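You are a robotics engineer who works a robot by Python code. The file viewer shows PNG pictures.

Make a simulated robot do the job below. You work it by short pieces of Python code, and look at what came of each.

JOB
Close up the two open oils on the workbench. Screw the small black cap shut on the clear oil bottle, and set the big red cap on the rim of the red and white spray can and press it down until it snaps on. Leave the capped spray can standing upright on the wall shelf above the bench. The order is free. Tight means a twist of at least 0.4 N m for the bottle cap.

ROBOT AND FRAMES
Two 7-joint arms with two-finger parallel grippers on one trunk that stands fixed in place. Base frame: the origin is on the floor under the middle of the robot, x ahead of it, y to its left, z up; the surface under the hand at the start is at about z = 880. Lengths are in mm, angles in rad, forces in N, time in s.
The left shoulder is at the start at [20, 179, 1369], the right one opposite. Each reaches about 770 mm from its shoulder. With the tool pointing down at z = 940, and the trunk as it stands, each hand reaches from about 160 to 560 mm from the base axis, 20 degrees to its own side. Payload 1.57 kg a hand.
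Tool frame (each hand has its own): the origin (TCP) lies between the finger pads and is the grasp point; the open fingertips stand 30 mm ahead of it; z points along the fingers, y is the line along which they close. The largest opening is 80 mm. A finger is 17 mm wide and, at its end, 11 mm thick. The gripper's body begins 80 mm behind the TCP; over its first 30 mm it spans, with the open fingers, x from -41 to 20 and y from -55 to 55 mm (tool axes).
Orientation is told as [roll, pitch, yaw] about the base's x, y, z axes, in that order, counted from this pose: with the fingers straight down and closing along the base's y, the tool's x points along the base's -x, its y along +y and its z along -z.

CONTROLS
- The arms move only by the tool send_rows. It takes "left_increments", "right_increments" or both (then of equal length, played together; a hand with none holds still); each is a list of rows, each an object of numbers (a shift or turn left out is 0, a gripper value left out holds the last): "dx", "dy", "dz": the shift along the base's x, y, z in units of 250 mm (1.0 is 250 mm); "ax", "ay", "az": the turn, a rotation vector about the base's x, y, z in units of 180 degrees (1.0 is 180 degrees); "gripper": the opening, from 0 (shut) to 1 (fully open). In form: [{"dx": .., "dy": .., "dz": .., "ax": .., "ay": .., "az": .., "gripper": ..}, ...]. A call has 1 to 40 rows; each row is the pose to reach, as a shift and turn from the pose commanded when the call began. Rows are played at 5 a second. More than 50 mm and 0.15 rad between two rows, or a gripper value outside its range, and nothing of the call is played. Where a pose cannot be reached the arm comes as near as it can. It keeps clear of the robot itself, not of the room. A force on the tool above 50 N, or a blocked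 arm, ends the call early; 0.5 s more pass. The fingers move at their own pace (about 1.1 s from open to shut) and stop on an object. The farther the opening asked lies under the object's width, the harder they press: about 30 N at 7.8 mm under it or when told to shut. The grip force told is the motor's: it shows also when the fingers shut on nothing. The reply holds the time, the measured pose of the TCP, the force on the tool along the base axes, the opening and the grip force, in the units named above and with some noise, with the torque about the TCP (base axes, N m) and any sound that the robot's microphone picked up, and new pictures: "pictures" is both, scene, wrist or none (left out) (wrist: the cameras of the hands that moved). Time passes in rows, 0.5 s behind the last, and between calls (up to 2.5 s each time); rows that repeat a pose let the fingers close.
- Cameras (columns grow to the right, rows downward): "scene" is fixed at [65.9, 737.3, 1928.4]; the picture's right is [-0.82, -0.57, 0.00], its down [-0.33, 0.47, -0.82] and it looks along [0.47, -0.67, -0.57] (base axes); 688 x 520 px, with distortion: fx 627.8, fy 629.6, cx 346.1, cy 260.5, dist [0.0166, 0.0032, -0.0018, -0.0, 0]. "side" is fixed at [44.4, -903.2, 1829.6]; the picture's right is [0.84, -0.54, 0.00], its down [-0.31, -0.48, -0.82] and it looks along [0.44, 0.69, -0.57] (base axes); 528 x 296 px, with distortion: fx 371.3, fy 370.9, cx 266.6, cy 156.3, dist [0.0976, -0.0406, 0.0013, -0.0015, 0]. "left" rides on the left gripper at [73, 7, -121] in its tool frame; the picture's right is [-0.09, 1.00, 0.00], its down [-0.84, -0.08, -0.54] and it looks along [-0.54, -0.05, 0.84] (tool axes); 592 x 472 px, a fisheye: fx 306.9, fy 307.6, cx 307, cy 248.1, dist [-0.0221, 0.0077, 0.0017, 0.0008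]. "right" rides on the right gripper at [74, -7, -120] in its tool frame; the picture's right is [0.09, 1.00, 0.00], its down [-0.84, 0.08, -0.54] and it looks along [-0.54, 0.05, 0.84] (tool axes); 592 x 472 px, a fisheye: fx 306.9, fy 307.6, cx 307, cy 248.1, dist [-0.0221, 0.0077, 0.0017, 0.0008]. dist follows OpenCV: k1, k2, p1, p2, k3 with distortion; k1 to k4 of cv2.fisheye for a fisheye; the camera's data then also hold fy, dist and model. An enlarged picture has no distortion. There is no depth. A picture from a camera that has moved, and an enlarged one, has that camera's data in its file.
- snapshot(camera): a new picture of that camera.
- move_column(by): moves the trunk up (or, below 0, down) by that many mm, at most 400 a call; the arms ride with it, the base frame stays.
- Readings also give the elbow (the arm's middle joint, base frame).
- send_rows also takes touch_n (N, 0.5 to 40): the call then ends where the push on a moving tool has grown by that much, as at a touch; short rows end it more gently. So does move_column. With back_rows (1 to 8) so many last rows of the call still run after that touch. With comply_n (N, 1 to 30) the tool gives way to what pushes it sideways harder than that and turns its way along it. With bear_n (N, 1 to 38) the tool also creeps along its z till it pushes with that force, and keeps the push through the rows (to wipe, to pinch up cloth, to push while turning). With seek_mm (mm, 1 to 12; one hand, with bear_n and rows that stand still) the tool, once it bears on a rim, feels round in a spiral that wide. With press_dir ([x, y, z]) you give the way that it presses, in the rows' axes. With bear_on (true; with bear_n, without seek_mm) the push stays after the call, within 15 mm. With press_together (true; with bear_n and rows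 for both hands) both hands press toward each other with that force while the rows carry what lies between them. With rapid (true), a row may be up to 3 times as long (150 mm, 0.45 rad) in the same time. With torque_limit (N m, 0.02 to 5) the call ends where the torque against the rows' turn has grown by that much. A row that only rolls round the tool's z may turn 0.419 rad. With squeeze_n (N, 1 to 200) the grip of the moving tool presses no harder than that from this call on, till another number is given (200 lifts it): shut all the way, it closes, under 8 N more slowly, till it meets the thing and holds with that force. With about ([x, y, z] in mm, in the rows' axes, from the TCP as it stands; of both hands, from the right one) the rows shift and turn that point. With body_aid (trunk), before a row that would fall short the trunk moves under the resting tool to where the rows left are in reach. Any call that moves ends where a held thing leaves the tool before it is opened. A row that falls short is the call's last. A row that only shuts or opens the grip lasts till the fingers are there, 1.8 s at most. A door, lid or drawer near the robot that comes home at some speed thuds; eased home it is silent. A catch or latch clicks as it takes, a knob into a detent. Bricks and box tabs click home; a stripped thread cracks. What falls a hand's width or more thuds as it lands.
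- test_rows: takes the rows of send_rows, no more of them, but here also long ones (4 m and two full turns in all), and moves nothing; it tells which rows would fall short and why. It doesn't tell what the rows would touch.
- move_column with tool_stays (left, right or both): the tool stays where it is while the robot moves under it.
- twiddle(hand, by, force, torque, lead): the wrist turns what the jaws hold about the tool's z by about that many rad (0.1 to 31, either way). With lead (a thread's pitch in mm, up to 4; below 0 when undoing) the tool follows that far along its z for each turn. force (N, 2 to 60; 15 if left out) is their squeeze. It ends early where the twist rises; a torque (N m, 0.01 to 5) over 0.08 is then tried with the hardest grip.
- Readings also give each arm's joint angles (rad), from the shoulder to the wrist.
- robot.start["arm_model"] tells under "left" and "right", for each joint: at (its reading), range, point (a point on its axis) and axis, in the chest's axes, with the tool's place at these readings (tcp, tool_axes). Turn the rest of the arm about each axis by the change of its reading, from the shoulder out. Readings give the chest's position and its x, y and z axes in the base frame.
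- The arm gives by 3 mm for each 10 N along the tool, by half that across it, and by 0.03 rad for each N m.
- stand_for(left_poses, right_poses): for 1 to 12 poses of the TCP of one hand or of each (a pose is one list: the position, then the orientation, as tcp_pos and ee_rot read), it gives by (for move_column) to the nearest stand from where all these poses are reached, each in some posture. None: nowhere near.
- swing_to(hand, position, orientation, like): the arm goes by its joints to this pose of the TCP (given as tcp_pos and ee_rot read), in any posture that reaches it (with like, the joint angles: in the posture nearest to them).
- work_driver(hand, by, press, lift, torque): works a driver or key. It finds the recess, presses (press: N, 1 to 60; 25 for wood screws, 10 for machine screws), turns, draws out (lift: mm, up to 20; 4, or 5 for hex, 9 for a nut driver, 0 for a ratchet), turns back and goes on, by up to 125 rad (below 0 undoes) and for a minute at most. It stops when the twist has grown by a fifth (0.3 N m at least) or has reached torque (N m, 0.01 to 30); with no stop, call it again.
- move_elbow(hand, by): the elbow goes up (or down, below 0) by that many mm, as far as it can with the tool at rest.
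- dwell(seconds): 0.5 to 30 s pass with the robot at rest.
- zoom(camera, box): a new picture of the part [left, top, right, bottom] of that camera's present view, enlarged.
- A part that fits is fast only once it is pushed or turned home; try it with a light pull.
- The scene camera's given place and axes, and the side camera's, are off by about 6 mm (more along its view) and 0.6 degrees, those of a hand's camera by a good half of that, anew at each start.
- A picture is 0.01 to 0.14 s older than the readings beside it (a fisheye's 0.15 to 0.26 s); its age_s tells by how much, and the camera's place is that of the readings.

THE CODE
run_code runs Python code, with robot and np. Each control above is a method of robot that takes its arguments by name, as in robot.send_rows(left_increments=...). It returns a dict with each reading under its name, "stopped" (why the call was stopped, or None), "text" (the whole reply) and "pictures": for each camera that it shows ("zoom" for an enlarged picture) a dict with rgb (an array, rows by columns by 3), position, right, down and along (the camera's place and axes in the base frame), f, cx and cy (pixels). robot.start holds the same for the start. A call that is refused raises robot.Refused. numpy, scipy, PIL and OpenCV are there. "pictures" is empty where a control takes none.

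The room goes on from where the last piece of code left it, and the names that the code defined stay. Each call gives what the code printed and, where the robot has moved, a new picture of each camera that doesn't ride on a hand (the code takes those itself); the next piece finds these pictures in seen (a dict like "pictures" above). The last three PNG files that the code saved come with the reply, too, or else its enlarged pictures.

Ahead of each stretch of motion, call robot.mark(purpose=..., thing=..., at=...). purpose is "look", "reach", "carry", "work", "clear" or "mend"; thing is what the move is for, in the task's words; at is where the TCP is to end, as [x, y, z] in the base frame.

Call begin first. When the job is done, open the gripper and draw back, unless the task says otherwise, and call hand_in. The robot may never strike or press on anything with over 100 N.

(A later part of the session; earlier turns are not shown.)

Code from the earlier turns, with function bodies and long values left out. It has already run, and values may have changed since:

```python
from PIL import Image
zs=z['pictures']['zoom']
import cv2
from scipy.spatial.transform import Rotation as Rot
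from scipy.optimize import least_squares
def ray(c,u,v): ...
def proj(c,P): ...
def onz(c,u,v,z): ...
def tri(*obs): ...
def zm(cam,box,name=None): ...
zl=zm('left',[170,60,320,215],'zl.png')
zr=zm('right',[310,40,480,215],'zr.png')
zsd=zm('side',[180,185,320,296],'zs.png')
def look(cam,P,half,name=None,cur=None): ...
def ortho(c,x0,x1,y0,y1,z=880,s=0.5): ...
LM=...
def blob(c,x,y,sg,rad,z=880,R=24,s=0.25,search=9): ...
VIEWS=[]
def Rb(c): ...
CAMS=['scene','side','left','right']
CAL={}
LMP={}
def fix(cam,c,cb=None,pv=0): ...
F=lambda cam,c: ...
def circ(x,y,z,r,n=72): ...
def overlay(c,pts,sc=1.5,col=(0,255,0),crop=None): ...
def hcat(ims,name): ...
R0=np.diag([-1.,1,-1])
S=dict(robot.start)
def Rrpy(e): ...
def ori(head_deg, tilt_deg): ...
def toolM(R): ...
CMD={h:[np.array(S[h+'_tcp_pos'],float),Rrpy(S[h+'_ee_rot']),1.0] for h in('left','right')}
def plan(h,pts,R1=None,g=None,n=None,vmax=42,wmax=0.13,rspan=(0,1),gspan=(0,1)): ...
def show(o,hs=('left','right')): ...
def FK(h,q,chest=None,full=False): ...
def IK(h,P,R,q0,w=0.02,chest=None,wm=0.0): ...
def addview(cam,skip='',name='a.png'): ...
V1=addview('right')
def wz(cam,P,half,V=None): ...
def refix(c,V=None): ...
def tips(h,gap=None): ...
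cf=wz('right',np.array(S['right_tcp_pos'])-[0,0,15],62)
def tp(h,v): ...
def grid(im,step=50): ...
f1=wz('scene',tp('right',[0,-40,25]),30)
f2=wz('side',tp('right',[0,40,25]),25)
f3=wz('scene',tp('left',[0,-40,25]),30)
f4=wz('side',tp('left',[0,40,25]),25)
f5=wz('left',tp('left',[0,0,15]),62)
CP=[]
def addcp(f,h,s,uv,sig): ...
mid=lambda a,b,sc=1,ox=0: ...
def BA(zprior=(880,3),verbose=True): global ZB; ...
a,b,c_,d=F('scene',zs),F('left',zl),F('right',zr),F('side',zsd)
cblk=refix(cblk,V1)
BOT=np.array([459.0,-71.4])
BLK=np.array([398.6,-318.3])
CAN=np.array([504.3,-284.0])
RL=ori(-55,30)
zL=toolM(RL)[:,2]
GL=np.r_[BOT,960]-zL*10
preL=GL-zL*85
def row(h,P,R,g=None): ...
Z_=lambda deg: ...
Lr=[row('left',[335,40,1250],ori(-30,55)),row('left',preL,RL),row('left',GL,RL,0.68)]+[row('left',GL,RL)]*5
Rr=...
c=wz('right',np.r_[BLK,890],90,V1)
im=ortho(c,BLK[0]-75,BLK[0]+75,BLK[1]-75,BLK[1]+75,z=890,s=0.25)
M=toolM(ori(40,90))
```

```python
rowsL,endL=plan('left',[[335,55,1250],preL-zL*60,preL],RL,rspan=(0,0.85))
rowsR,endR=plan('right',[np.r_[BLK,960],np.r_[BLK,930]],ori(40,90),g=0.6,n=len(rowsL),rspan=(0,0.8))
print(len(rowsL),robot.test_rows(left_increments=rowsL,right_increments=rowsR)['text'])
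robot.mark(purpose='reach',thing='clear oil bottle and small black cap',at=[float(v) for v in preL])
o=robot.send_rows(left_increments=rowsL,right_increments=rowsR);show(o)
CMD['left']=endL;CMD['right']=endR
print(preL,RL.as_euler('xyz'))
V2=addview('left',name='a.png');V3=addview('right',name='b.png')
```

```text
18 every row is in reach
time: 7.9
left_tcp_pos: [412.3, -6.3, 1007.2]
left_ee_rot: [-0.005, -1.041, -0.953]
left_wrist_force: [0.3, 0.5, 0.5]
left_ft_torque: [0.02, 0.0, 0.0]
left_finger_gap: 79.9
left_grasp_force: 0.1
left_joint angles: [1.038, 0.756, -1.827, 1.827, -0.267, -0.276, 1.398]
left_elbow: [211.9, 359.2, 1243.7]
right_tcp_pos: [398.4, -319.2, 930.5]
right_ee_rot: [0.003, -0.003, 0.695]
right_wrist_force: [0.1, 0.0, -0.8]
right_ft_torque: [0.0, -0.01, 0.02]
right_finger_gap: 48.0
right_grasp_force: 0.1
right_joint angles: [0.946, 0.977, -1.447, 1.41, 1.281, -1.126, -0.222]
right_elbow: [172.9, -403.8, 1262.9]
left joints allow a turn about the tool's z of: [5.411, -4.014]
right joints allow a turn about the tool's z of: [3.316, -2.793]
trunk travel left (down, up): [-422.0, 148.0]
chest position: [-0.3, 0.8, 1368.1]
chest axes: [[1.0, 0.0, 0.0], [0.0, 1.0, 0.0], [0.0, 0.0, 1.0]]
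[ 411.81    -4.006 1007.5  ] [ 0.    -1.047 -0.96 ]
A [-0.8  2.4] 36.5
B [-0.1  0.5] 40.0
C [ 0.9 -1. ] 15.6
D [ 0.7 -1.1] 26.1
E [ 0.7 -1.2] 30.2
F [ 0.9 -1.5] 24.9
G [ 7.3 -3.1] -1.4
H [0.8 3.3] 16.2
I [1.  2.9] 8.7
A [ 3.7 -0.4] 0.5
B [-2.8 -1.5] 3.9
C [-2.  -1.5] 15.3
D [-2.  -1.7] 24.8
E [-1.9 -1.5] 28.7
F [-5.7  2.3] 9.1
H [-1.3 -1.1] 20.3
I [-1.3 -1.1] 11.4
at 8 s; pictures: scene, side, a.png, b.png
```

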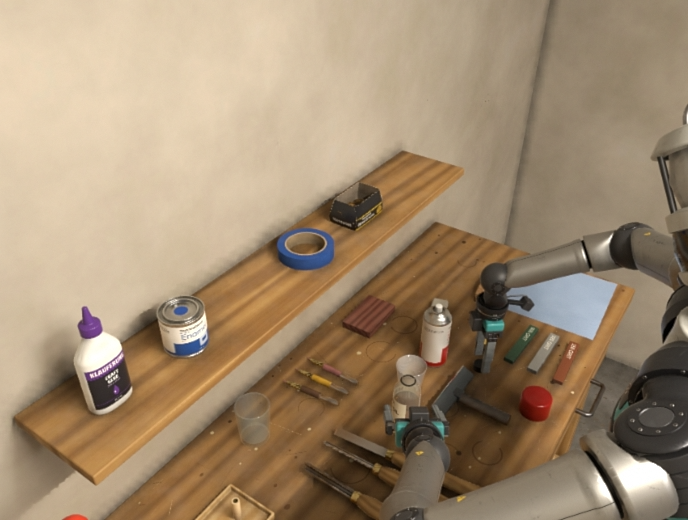

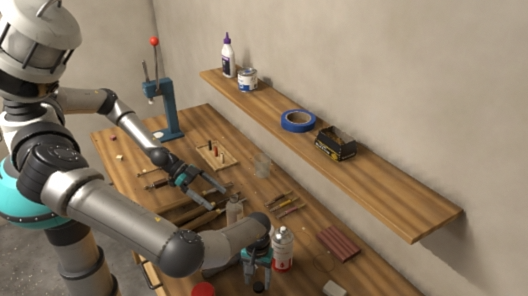

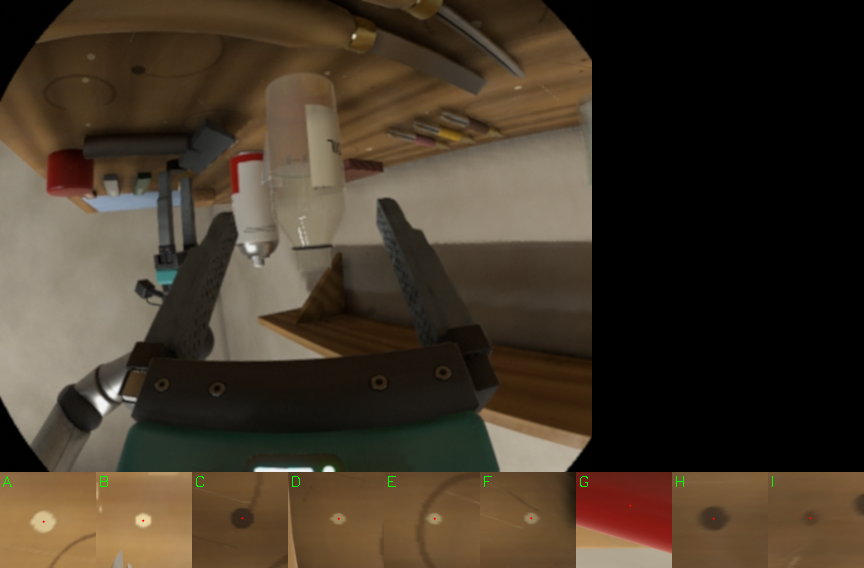

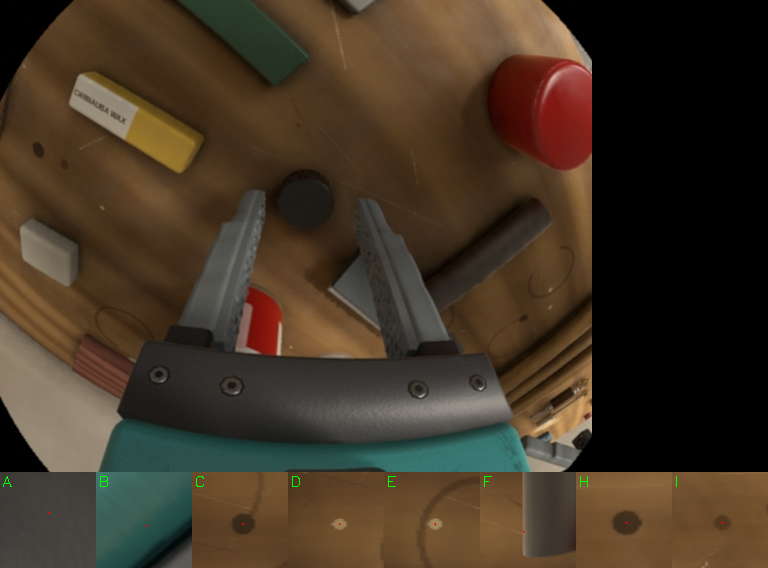

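```python
V3['obs'].pop('F')
import inspect
PVS=[0.8,0.002]
def BA(zprior=(880,3),verbose=True):
    global ZB
    names=list(LM);nv=len(VIEWS);n0=25+2*len(names)
    Rs=[Rb(V['c']) for V in VIEWS]
    def res(x):
        cal=x[:24].reshape(4,6);zb=x[24];lm=x[25:n0].reshape(-1,2);pv=x[n0:n0+6*nv].reshape(nv,6);fd=x[-2:]
        r=[]
        for i,cam in enumerate(CAMS):
            sp,sr=(np.array([4,4,7]),np.radians(0.45)) if i<2 else (np.array([2.,2,3.5]),np.radians(0.25))
            r+=list(cal[i,:3]/sp)+list(cal[i,3:]/sr)
        r.append((zb-zprior[0])/zprior[1]);r+=[(fd[0]-0.5)/0.5,fd[1]/0.8]
        for vi,V in enumerate(VIEWS):
            i=CAMS.index(V['cam']);R=Rs[vi]
            r+=list(pv[vi,:3]/(PVS[0] if i>1 else 0.01))+list(pv[vi,3:]/(PVS[1] if i>1 else 1e-5))
            o=V['c']['position']+R@(cal[i,:3]+pv[vi,:3]);dR=cv2.Rodrigues(R@(cal[i,3:]+pv[vi,3:]))[0]
            for k,d in V['obs'].items():
                P=np.r_[lm[names.index(k)],zb]-o;n=np.linalg.norm(P)
                r+=list((P/n-dR@d)*n/0.2)
        for cam,cb,d,p,M,s,g,sig in CP:
            i=CAMS.index(cam);R=Rb(cb);o=cb['position']+R@cal[i,:3];dR=cv2.Rodrigues(R@cal[i,3:])[0]
            P=p+M@np.array([0,s*(g+fd[0]),30+fd[1]])-o;n=np.linalg.norm(P);r+=list((P/n-dR@d)*n/(sig if i>1 else 1.1))
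        return np.array(r)
    x0=np.r_[np.zeros(24),880,np.array([LM[k][:2] for k in names],float).ravel(),np.zeros(6*nv+2)]
    s=least_squares(res,x0,x_scale='jac')
    cov=np.linalg.inv(s.jac.T@s.jac);sd=np.sqrt(np.diag(cov))
    for i,cam in enumerate(CAMS):
        CAL[cam]=s.x[6*i:6*i+6]
        if verbose: print(cam,CAL[cam][:3].round(1),np.degrees(CAL[cam][3:]).round(2),'sd',sd[6*i:6*i+3].round(1),np.degrees(sd[6*i+3:6*i+6]).round(2))
    ZB=s.x[24]
    for j,k in enumerate(names): LMP[k]=np.r_[s.x[25+2*j:27+2*j],ZB]
    for vi,V in enumerate(VIEWS): V['pv']=s.x[n0+6*vi:][:6]
    if verbose:
        print('zb',ZB.round(1),sd[24].round(1),'lm sd',sd[25:27].round(1),'cost',s.cost.round(1),len(s.fun),'fd',s.x[-2:]);print({k:v[:2].round(1).tolist() for k,v in LMP.items()})
        print('pv(world)',[np.r_[Rb(V['c'])@V['pv'][:3],Rb(V['c'])@V['pv'][3:]*1e3].round(1).tolist() for V in VIEWS[2:]])
BA()
cblk2=wz('right',np.r_[BLK,890],35)
Image.fromarray(overlay(cblk2,[circ(*BLK,ZB+16,15.7),circ(*BLK,ZB,15.7),tips('right')],sc=1.3)).save('a.png')
cb2=wz('left',np.r_[BOT,955],95)
def prof_pts(c,xy,pr):
    d=np.r_[xy-c['position'][:2]];D=np.linalg.norm(d);d/=D;n=np.array([-d[1],d[0]]);out=[]
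    for (z0,r0),(z1,r1) in zip(pr[:-1],pr[1:]):
        for t in np.linspace(0,1,max(2,int(np.hypot(z1-z0,r1-r0)/3))):
            z=z0+t*(z1-z0);r=r0+t*(r1-r0)
            for s in(-1,1): out.append(np.r_[xy+s*n*r*np.sqrt(1-(r/D)**2)-d*r*r/D,z])
    return np.array(out)
BP=[(882,27.3),(985,27.3),(1011,13),(1028,13)]
Image.fromarray(overlay(cb2,[prof_pts(cb2,BOT,BP),circ(*BOT,1028,13,24),circ(*BOT,1012.8,16,24)],sc=1.6)[::-1,::-1]).save('b.png')
cc2=wz('left',np.r_[CAN,960],100,V2)
CPR=[(882,31.5),(1003,31.5),(1022,16),(1025,16),(1025,7.5),(1040,7.5)]
Image.fromarray(overlay(cc2,[prof_pts(cc2,CAN,CPR)],sc=1.6)[::-1,::-1]).save('c.png')
```

```text
scene [1.4 6.1 0.4] [ 0.02  0.58 -0.33] sd [1.5 1.1 1.7] [0.04 0.07 0.06]
side [-3.8 -2.4  4. ] [-0.01  0.49 -0.27] sd [2.  1.7 1.4] [0.07 0.1  0.06]
left [ 1.3 -2.1 -7.6] [-0.13 -0.07  0.18] sd [0.4 0.5 0.9] [0.08 0.1  0.08]
right [-0.9  0.2 -0.3] [-0.19  0.    0.55] sd [0.4 0.5 0.7] [0.09 0.1  0.09]
zb 880.9 0.7 lm sd [0.6 0.7] cost 19.5 252 fd [ 0.788 -0.381]
{'A': [658.7, -199.0], 'B': [616.4, 52.8], 'C': [332.2, -72.3], 'D': [299.4, -54.6], 'E': [292.8, -84.5], 'F': [285.5, -169.2], 'G': [197.1, -369.0], 'H': [503.6, -494.6], 'I': [496.7, -465.0]}
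pv(world) [[-0.4, 0.0, 0.3, 0.1, 0.7, 0.8], [0.5, -0.3, -0.1, -0.5, -1.9, -1.2], [-0.6, -0.0, 0.3, 1.2, 1.6, -0.0], [-0.7, 0.1, -0.2, -0.4, -1.3, -1.6], [1.2, 0.6, 0.0, 1.1, -1.0, -1.4]]
at 8 s; pictures: a.png, b.png, c.png
```

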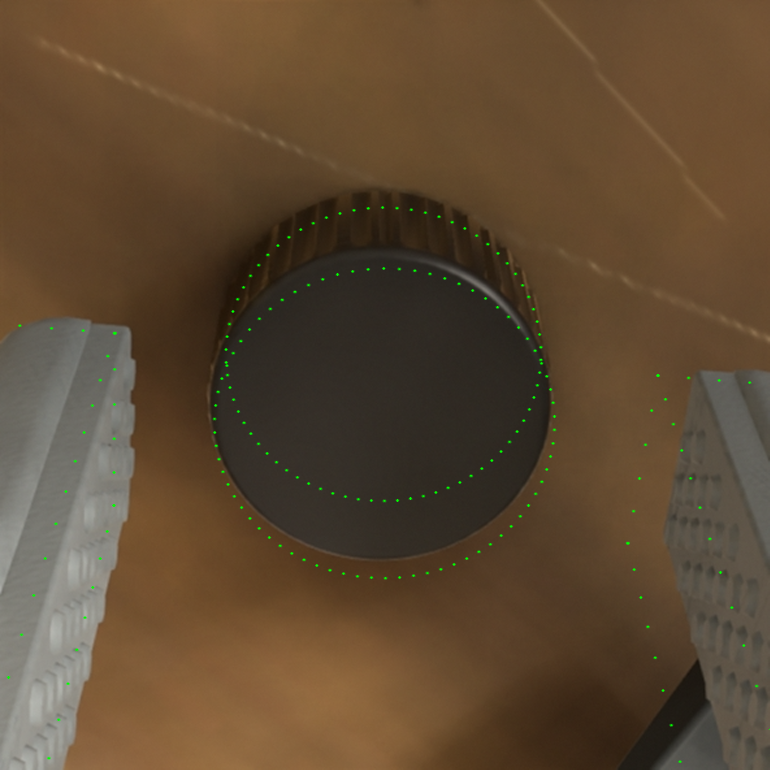

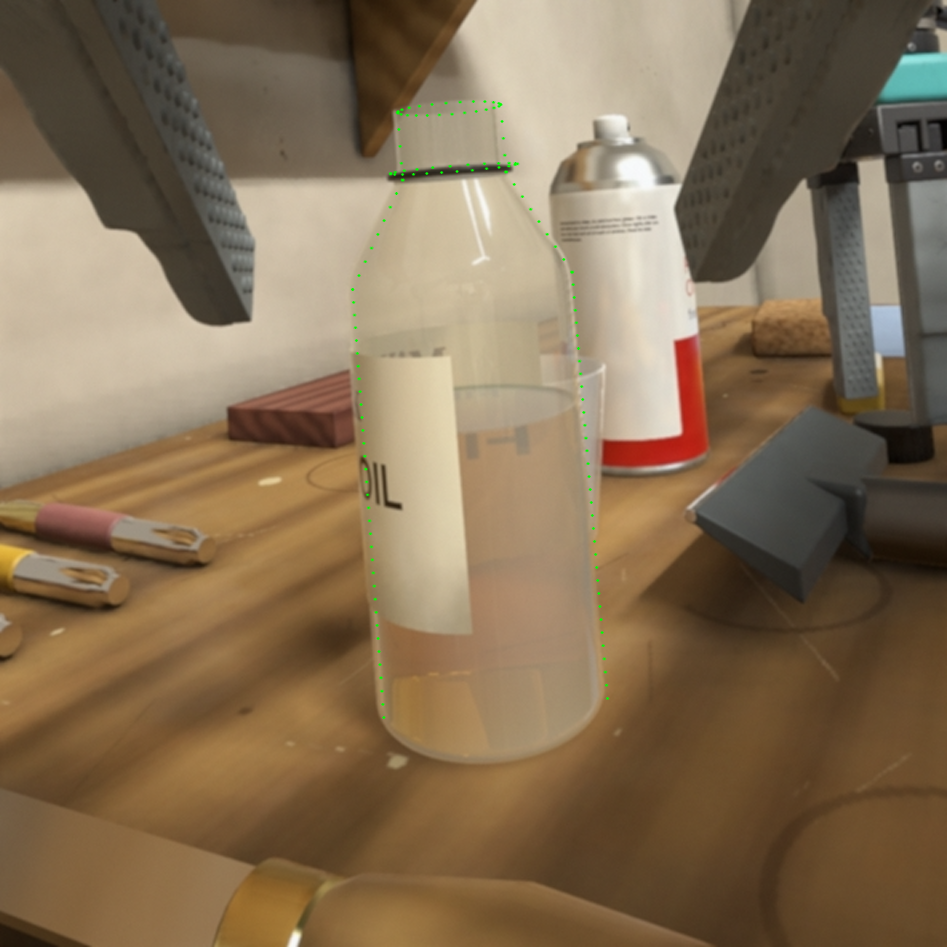

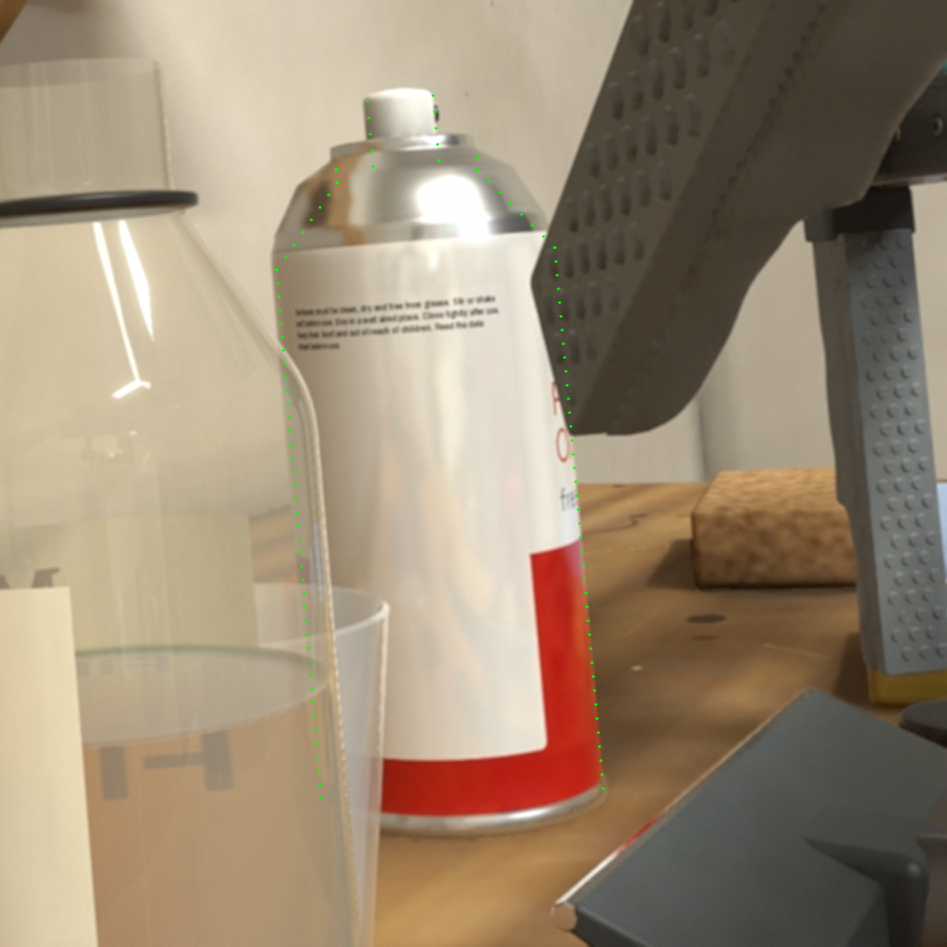

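```python
pc=onz(cblk2,380/1.3,403.5/1.3,ZB+16);print(pc)
errL=np.array(S['left_tcp_pos'])-CMD['left'][0];errR=np.array(S['right_tcp_pos'])-CMD['right'][0];print(errL,errR)
yL=toolM(RL)[:,1]
GLc=GL+yL*1.0-0.5*(errL@yL)*yL
rowsL,endL=plan('left',[GLc],n=6)
rowsR,endR=plan('right',[np.r_[pc[:2]-0.5*errR[:2],913.0]],n=6)
rowsL+=[dict(rowsL[-1],gripper=0.0)]*2;rowsR+=[dict(rowsR[-1],gripper=0.0)]*2
robot.mark(purpose='reach',thing='clear oil bottle and small black cap',at=[float(v) for v in endR[0]])
o=robot.send_rows(left_increments=rowsL,right_increments=rowsR,pictures='wrist');show(o)
CMD['left']=endL;CMD['right']=endR;print(endL[0],endR[0])
Image.fromarray(np.hstack([o['pictures']['left']['rgb'],o['pictures']['right']['rgb']])).save('c.png')
cblk3=wz('right',np.r_[BLK,890],35)
p=np.array(S['right_tcp_pos'])
Image.fromarray(overlay(cblk3,[circ(*p[:2],ZB+16,15.7),circ(*p[:2],ZB,15.7),tips('right')],sc=1.3)).save('a.png')
```

```text
[ 396.938 -320.486  896.882]
[ 0.49  -2.294 -0.3  ] [-0.2 -0.9  0.5]
time: 10.3
left_tcp_pos: [455.1, -64.3, 964.9]
left_ee_rot: [-0.005, -1.045, -0.955]
left_wrist_force: [-0.3, 0.6, 0.8]
left_mean force: [-0.2, -0.21, 0.02]
left_ft_torque: [-0.02, 0.01, 0.01]
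left_finger_gap: 55.3
left_grasp_force: 30.5
left_joint angles: [0.962, 0.475, -1.759, 1.459, -0.264, -0.194, 1.395]
left_elbow: [241.2, 286.7, 1211.1]
right_tcp_pos: [397.2, -320.5, 914.6]
right_ee_rot: [0.005, -0.003, 0.695]
right_wrist_force: [-0.9, 0.0, 0.5]
right_mean force: [0.24, 0.21, 0.23]
right_ft_torque: [0.0, -0.01, -0.03]
right_finger_gap: 30.2
right_grasp_force: 29.9
right_joint angles: [0.918, 0.949, -1.45, 1.356, 1.276, -1.089, -0.241]
right_elbow: [175.3, -404.2, 1254.4]
left joints allow a turn about the tool's z of: [5.585, -4.014]
right joints allow a turn about the tool's z of: [3.316, -2.793]
trunk travel left (down, up): [-422.0, 148.0]
chest position: [-0.3, 0.8, 1368.1]
chest axes: [[1.0, 0.0, 0.0], [0.0, 1.0, 0.0], [0.0, 0.0, 1.0]]
[455.226 -63.47  965.   ] [ 397.038 -320.036  913.   ]
at 10 s; pictures: scene, side, c.png, a.png
```

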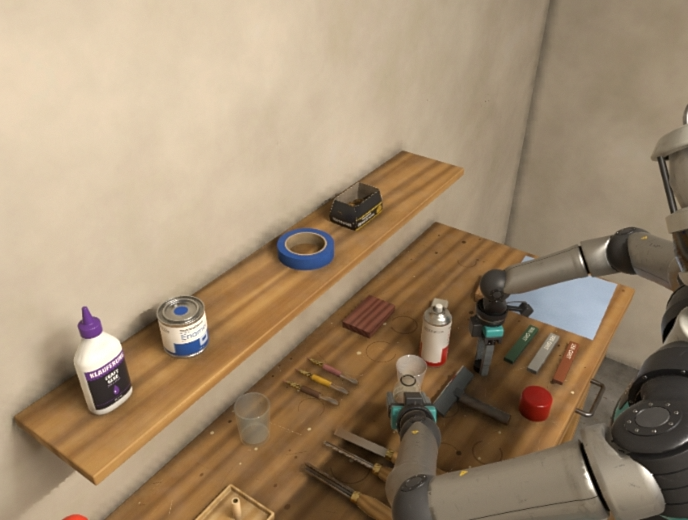

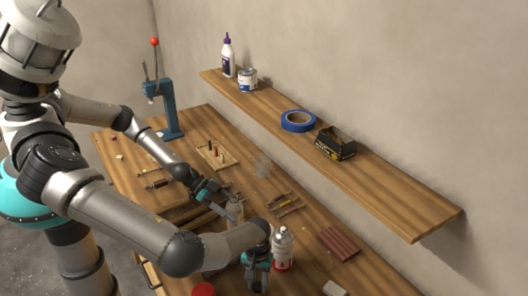

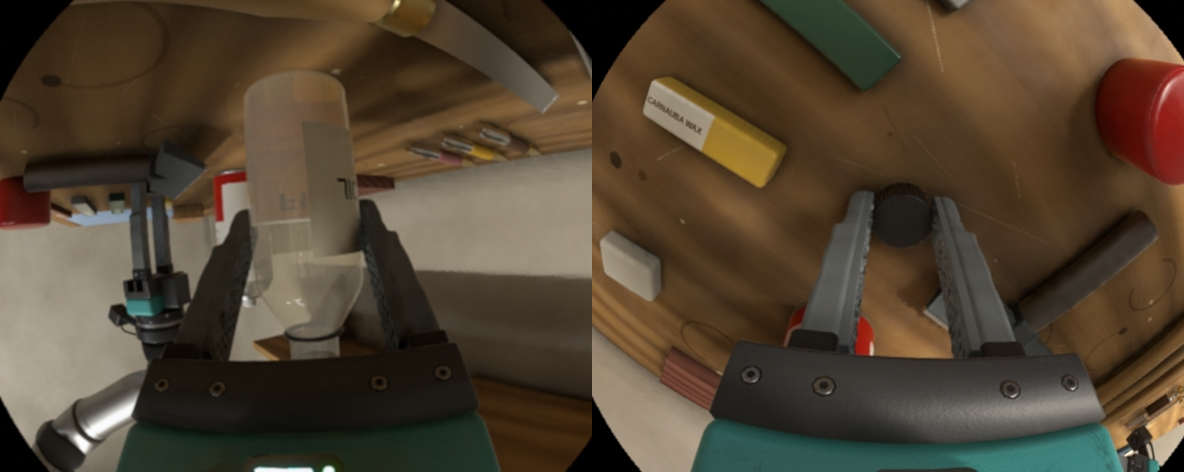

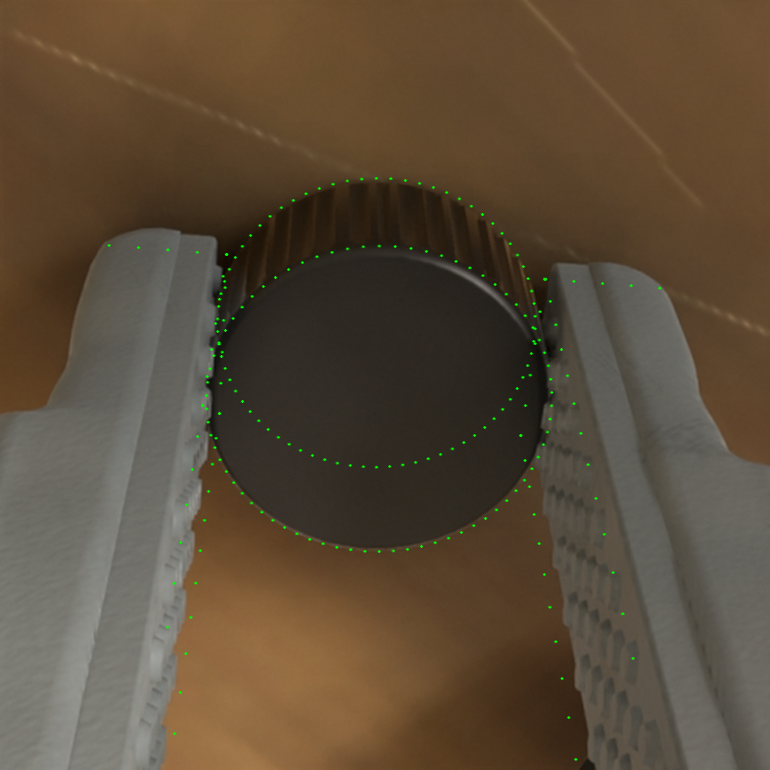

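```python
rowsR,endR=plan('right',[[393,-318,1040],[425,-180,1105],[*BOT,1095],[*BOT,1073]],Z_(162),rspan=(0.08,1),wmax=0.145)
print(len(rowsR),robot.test_rows(right_increments=rowsR)['text'])
robot.mark(purpose='carry',thing='small black cap',at=[*BOT,1050])
o=robot.send_rows(right_increments=rowsR);show(o);CMD['right']=endR
V4=addview('right',name='a.png')
p=np.array(S['right_tcp_pos'])
cn=wz('right',np.r_[BOT,1030],38)
def held(h,r,dz,n=48,off=(0,0)):
    t=np.linspace(0,2*np.pi,n,endpoint=False);return np.array([tp(h,[off[0]+r*np.cos(a),off[1]+r*np.sin(a),dz]) for a in t])
Image.fromarray(overlay(cn,[held('right',15.7,33.7),held('right',15.7,17.7),circ(*BOT,1012,16),circ(*BOT,1028,13)],sc=1.5)).save('b.png')
cs=[wz(cam,np.r_[BOT,1030],38) for cam in('scene','side','left')]
hcat([overlay(c,[held('right',15.7,33.7,24),circ(*BOT,1012,16,24),circ(*BOT,1028,13,24)],sc=s_) for c,s_ in zip(cs,(1,1.6,1))],'c.png')
```

```text
28 every row is in reach
time: 16.2
left_tcp_pos: [455.2, -64.3, 964.9]
left_ee_rot: [-0.003, -1.045, -0.957]
left_wrist_force: [-0.6, -0.7, 1.1]
left_ft_torque: [-0.02, -0.07, -0.03]
left_finger_gap: 55.3
left_grasp_force: 29.2
left_joint angles: [0.96, 0.475, -1.758, 1.457, -0.265, -0.192, 1.395]
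left_elbow: [237.8, 287.9, 1208.6]
right_tcp_pos: [459.6, -70.6, 1074.0]
right_ee_rot: [0.001, 0.007, -2.76]
right_wrist_force: [0.3, -0.3, -0.9]
right_ft_torque: [-0.02, 0.01, 0.01]
right_finger_gap: 30.2
right_grasp_force: 30.0
right_joint angles: [1.353, 0.449, -1.532, 1.435, 1.379, -1.485, -2.532]
right_elbow: [287.3, -281.8, 1311.8]
right joints allow a turn about the tool's z of: [5.76, -0.349]
trunk travel left (down, up): [-422.0, 148.0]
chest position: [-0.2, 0.8, 1368.6]
chest axes: [[1.0, 0.0, -0.0001], [0.0, 1.0, 0.0], [0.0001, 0.0, 1.0]]
A [4.8 1.2] 33.7
C [ 1.6 -8.5] 1.6
D [-3.8  4.4] 8.5
E [3.8 2.4] 2.1
F [ 6.1 -1.3] 22.5
G [-6.9  2. ] 0.4
H [3.6 0.3] 28.1
I [ 0.1 -7.6] 16.3
at 16 s; pictures: scene, side, a.png, b.png
```

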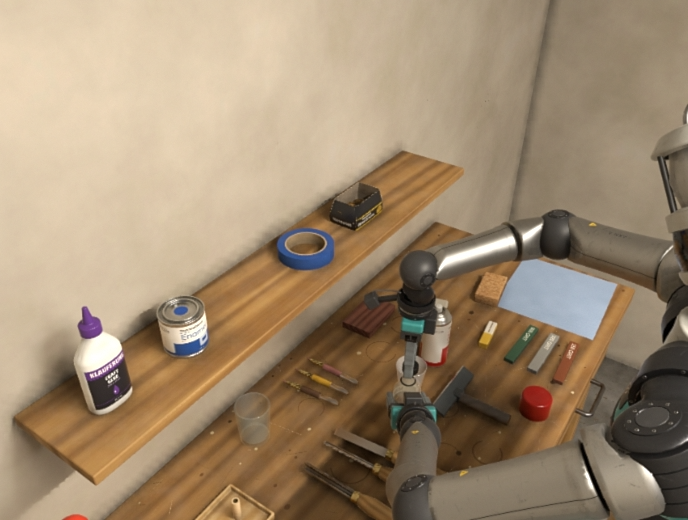

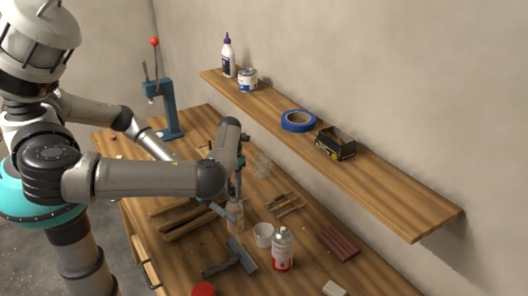

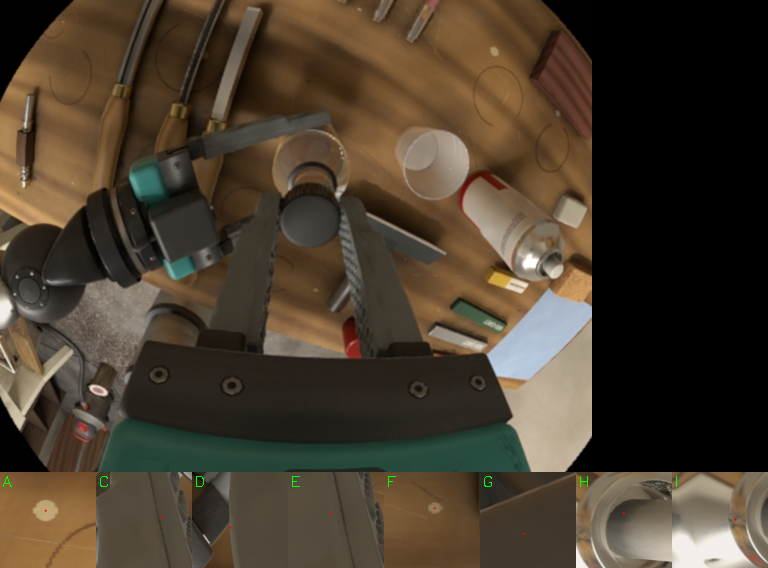

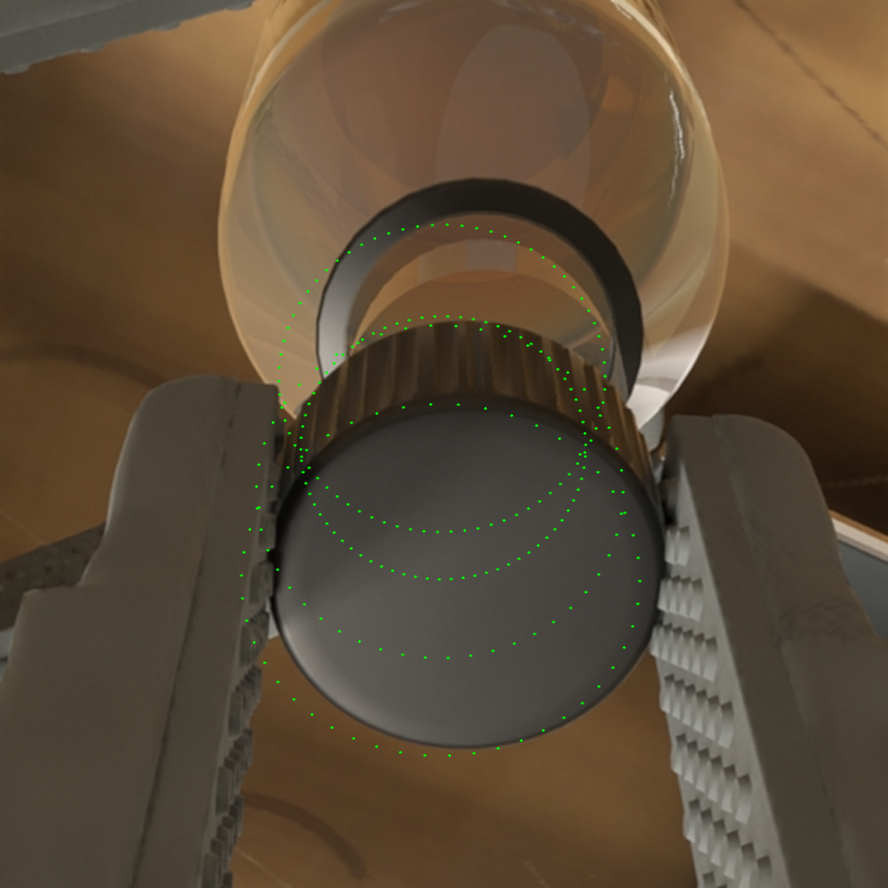

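```python
for k in 'DHI': V4['obs'].pop(k,None)
for c,s_,n_ in zip(cs,(1.5,2.5,1.5),'abc'):
    Image.fromarray(overlay(c,[held('right',15.7,33.7,24),held('right',15.7,17.7,24),circ(*BOT,1012,16,24),circ(*BOT,1028,13,24)],sc=s_)).save(n_+'.png')
```

```text
at 16 s; pictures: a.png, b.png, c.png
```

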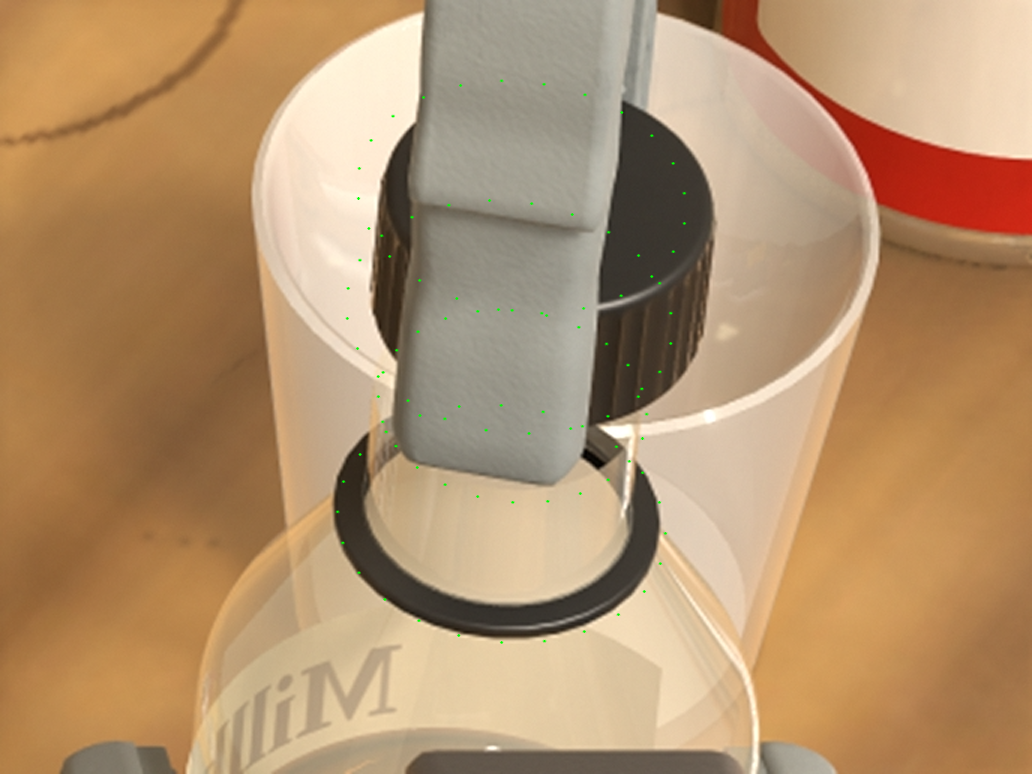

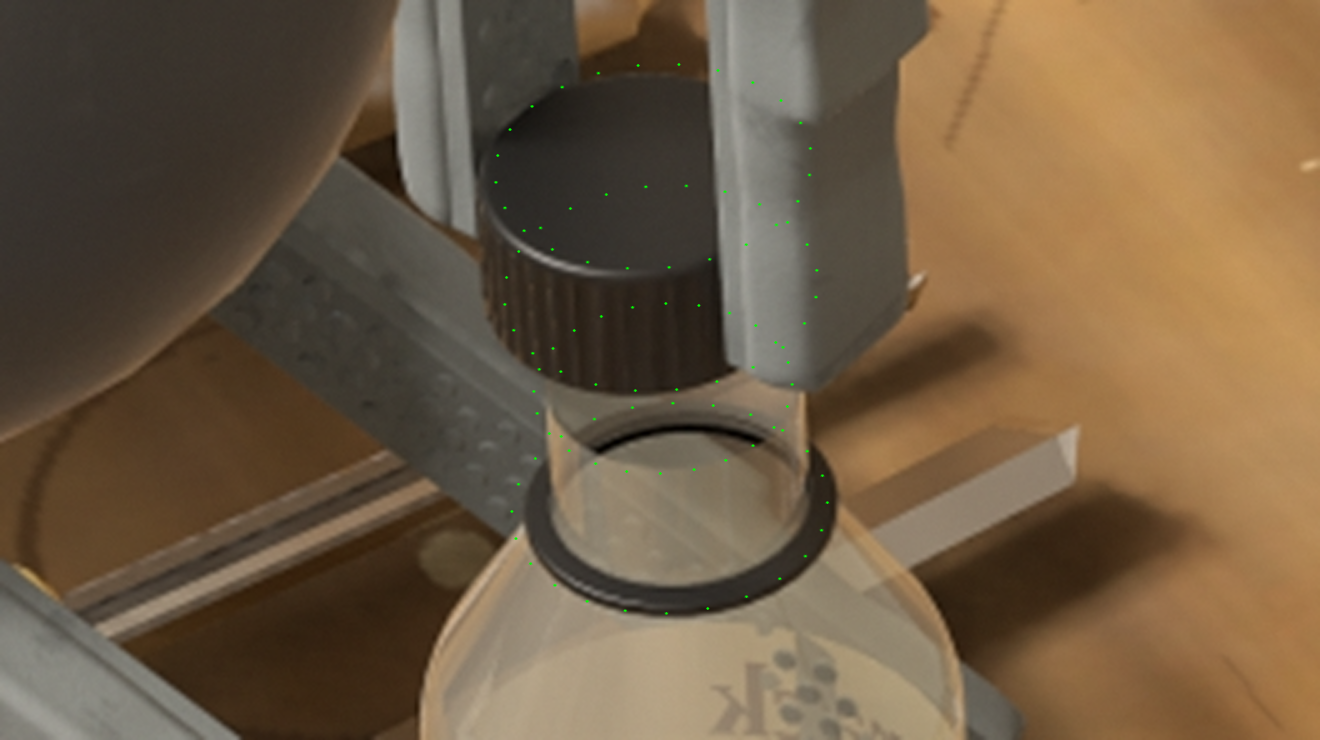

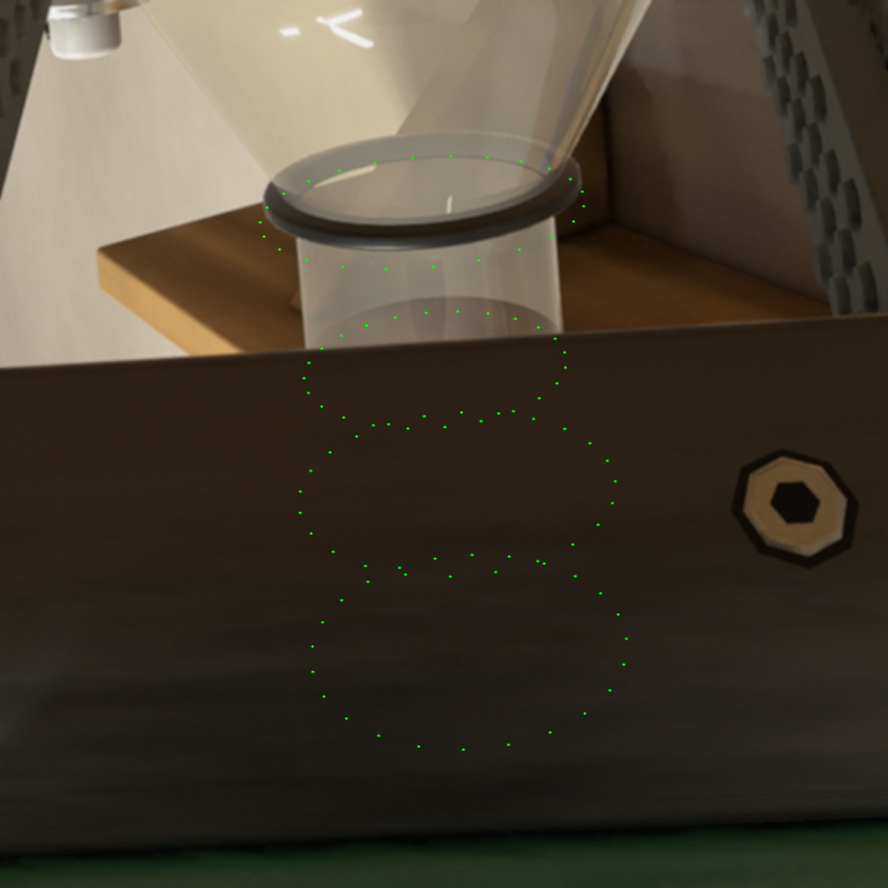

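```python
U=lambda c,u,v,sc:(c,(u+.5)/sc-.5,(v+.5)/sc-.5)
ring=tri(U(cs[0],497,514,1.5),U(cs[1],681,509,2.5));capt=tri(U(cs[0],547,197,1.5),U(cs[1],636,175,2.5))
print(ring,capt,ring[0]-capt[0])
print('ring w left',tri(U(cs[0],497,514,1.5),U(cs[1],681,509,2.5),U(cs[2],422,188,1.5)))
for z in (1010,1012):
    rw=onz(*U(cn,480,334,1.5),z);cw=onz(*U(cn,468,573,1.5),1074-17.7);print(rw,cw,rw-cw)
print('cap in tool',toolM(Rrpy(S['right_ee_rot'])).T@(cw-np.array(S['right_tcp_pos'])))
```

```text
(array([ 459.9,  -72.2, 1011.8]), [0.0, 0.0]) (array([ 457.4,  -71.4, 1056.6]), [0.0, 0.0]) [  2.5  -0.8 -44.8]
ring w left (array([ 460. ,  -72.4, 1011.2]), [0.3, 0.5, 0.6])
[ 464.668  -72.771 1010.   ] [ 461.979  -71.889 1056.3  ] [  2.689  -0.883 -46.3  ]
[ 465.325  -72.38  1012.   ] [ 461.979  -71.889 1056.3  ] [  3.346  -0.491 -44.3  ]
cap in tool [ 1.604  2.064 17.714]
at 16 s; pictures: none, as the robot has not moved
```

```python
Mt=toolM(Rrpy(S['right_ee_rot']));c0=capt[0]
cg=[wz(cam,c0+[0,0,115],135) for cam in('scene','side')]
axis=np.array([c0-Mt[:,2]*s for s in np.arange(-20,260,5)])
Image.fromarray(overlay(cg[0],[axis,circ(*(c0-Mt[:,2]*227.7),3,12)],sc=2.2)).save('a.png')
cgl=wz('right',tp('left',[0,0,-90]),130)
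ML=toolM(Rrpy(S['left_ee_rot']))
Image.fromarray(overlay(cgl,[np.array([tp('left',[0,0,s])+[5,0,0] for s in np.arange(-230,40,5)])],sc=2)).save('b.png')
```

```text
at 16 s; pictures: a.png, b.png
```

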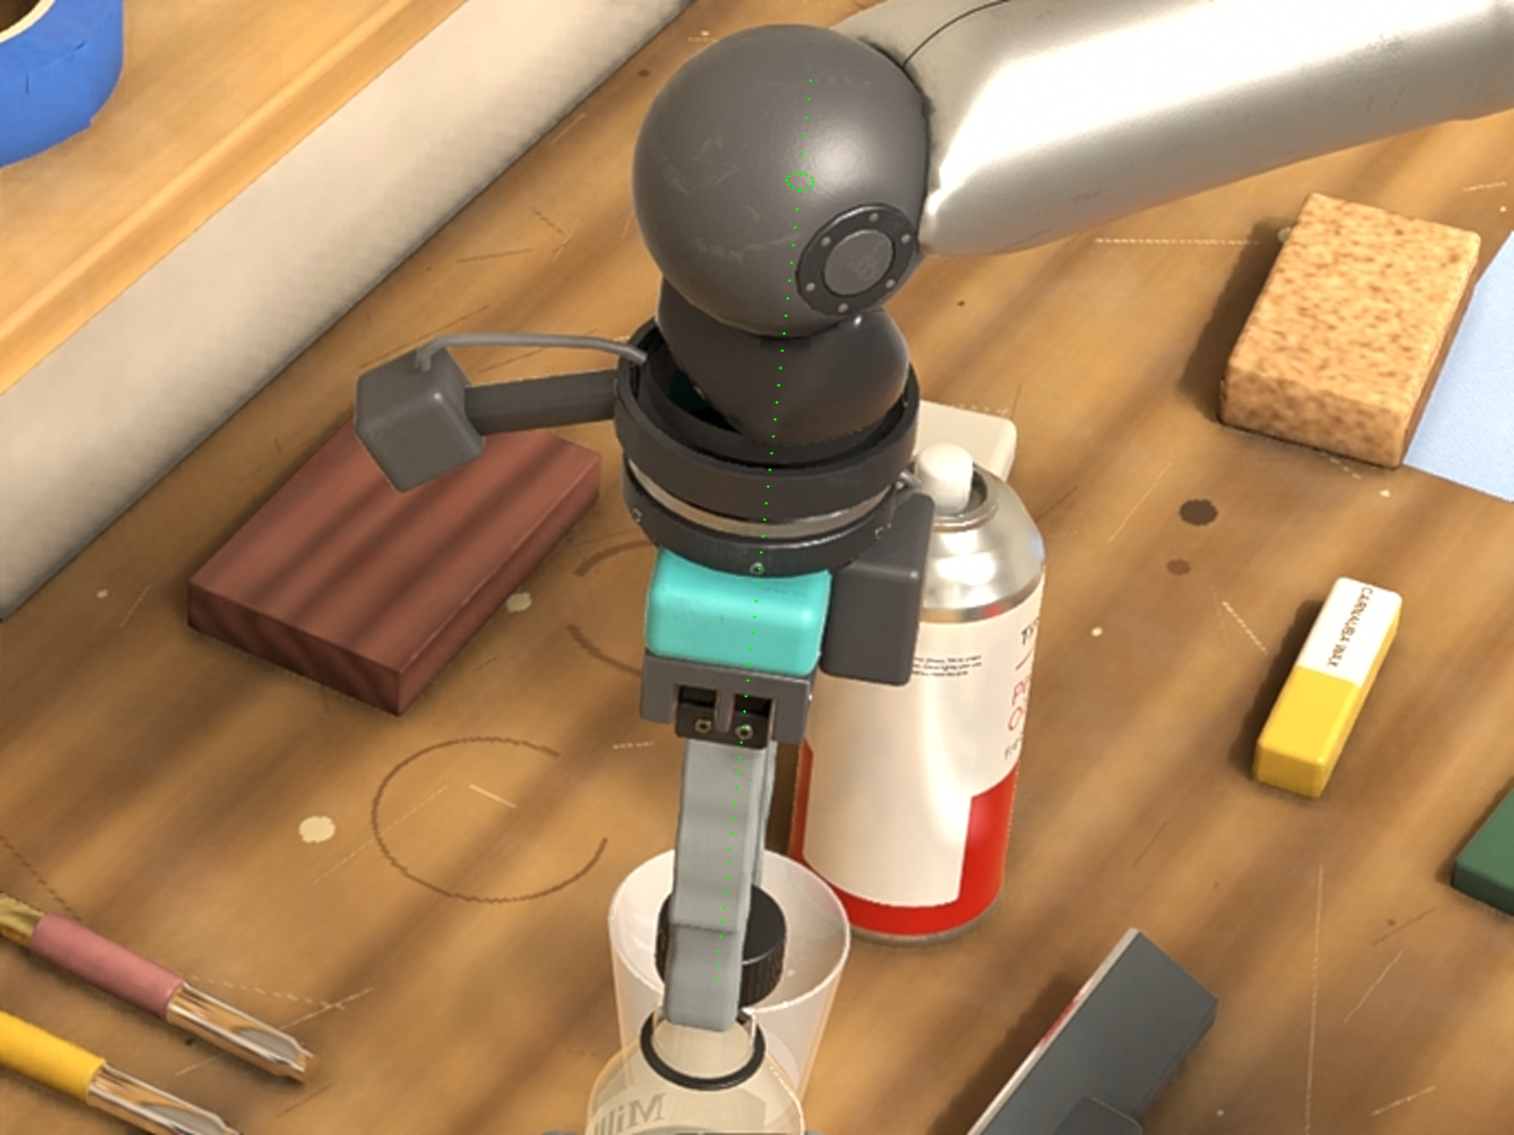

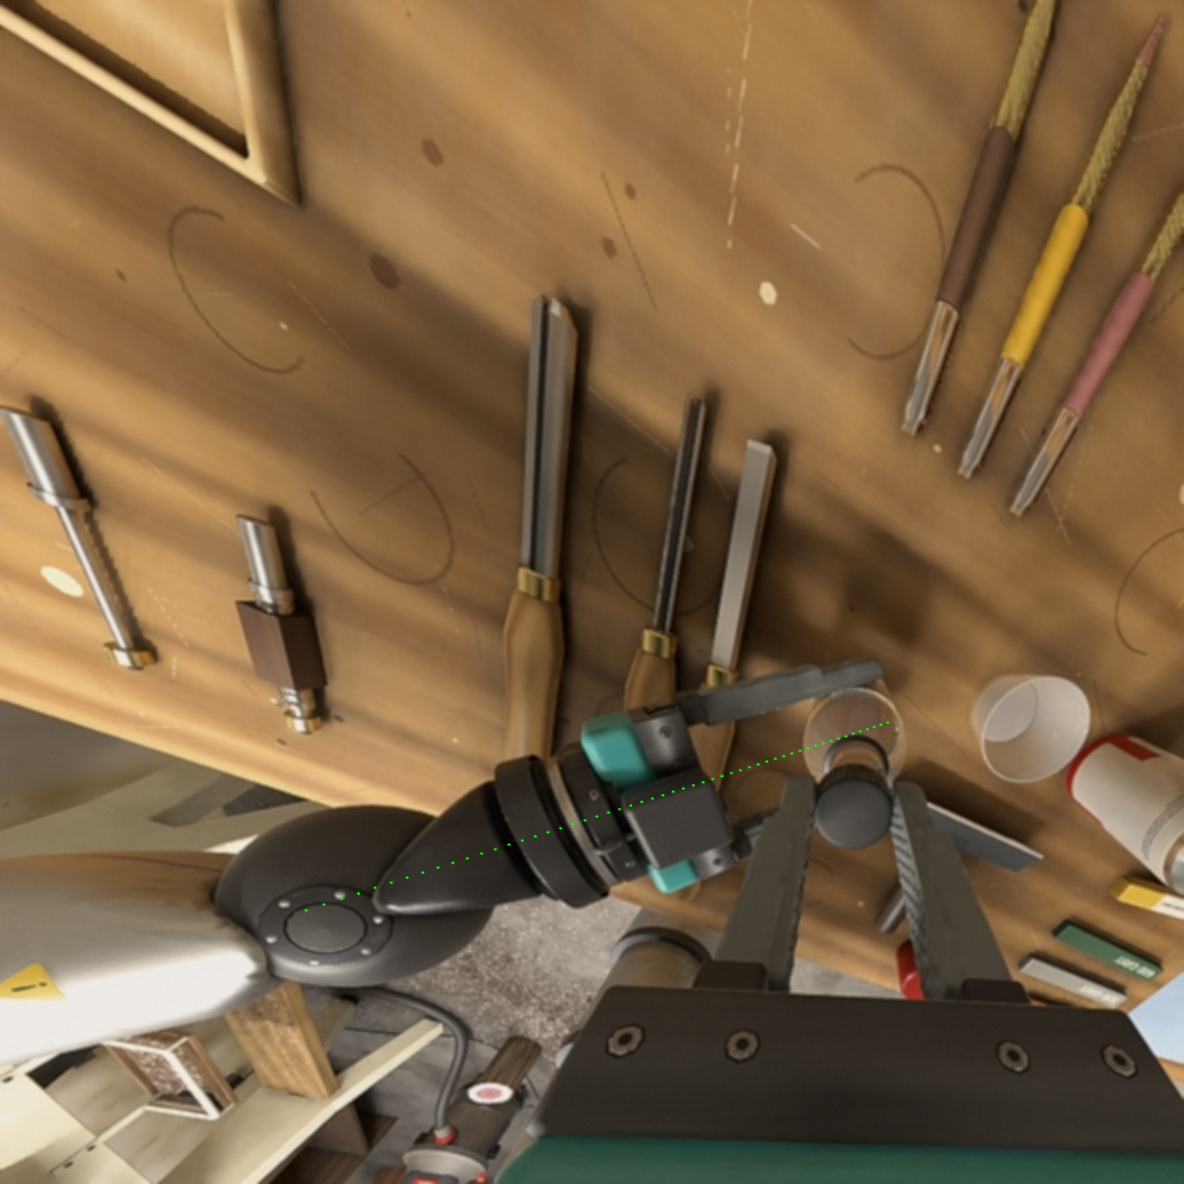

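```python
P_,M_=FK('right',S['right_joint angles']);print(P_,Rot.from_matrix(M_@R0).as_euler('xyz'),M_[:,2],Mt[:,2])
new={'L':((385,271),-1,6),'M':((432,152),-1,4),'N':((609,247),-1,3),'O':((62,581),1,6),'P':((938,448),1,2)}
for k,(uv,sg,rad) in new.items():
    p=onz(*U(cgl,*uv,2),ZB)-[5,0,0];LM[k]=(p[0],p[1],sg,rad);LMP[k]=p
for k,(uv,sg,rad) in {'Q':((518,602),1,3.5),'R':((1096,632),1,1.7)}.items():
    p=onz(*U(cg[0],*uv,2.2),ZB);LM[k]=(p[0],p[1],sg,rad);LMP[k]=p
def measure(V,keys,off=(0,0)):
    cam=V['cam'];cb=V['c'];ims=[];out={}
    for k in keys:
        P=LMP[k]+[*off,0];u,v=proj(fix(cam,cb),P)[0];H,W=cb['rgb'].shape[:2]
        im=np.zeros((96,96,3),np.uint8)
        if -25<u<W+25 and -25<v<H+25:
            try:
                c=look(cam,P,70 if cam=='right' else 45,cur=fix(cam,cb));cz=fix(cam,c,cb)
                p,sc,im=blob(cz,P[0],P[1],LM[k][2],LM[k][3],z=ZB,search=6);im=cv2.resize(im,(96,96))
                print(cam,k,(p-LMP[k])[:2].round(1),round(sc,1));out[k]=ray(c,*proj(cz,p)[0])[1]
            except Exception as e: print(k,e)
        cv2.putText(im,k,(2,14),0,0.5,(0,255,0));ims.append(im)
    return out,np.hstack(ims)
res=[measure(V,'BLMNOPQR',off) for V,off in((VIEWS[0],(0,0)),(VIEWS[1],(0,0)),(V4,(5,0)))]
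Image.fromarray(np.vstack([r_[1] for r_ in res])).save('a.png')
```

```text
[ 459.461  -70.854 1073.182] [ 0.002  0.006 -2.761] [ 0.006  0.001 -1.   ] [ 0.007  0.002 -1.   ]
scene B [0. 0.] 46.8
scene L [1.7 1.1] 22.0
scene M [2.4 0.4] 18.0
scene N [1.9 0.2] 23.5
scene P [ 0.5 -0.1] 37.2
scene Q [-0.6 -0.1] 30.4
scene R [-0.3 -0.4] 48.2
side B [-0.1 -0.3] 42.1
side L [4.  3.5] 0.4
side M [-5.2 -5.7] 9.3
side N [-0.2 -0.1] 14.2
side O [-5.7  2.2] 0.5
side P [ 0.4 -0.4] 32.1
side Q [-0.3 -0.4] 27.2
side R [-0.1 -0.5] 44.8
right L [4.2 0.2] 17.0
right O [4.8 0.4] 38.3
right P [4.6 0.2] 32.4
right Q [5.2 1.6] 27.0
right R [8.9 4.7] 3.3
at 16 s; pictures: a.png
```

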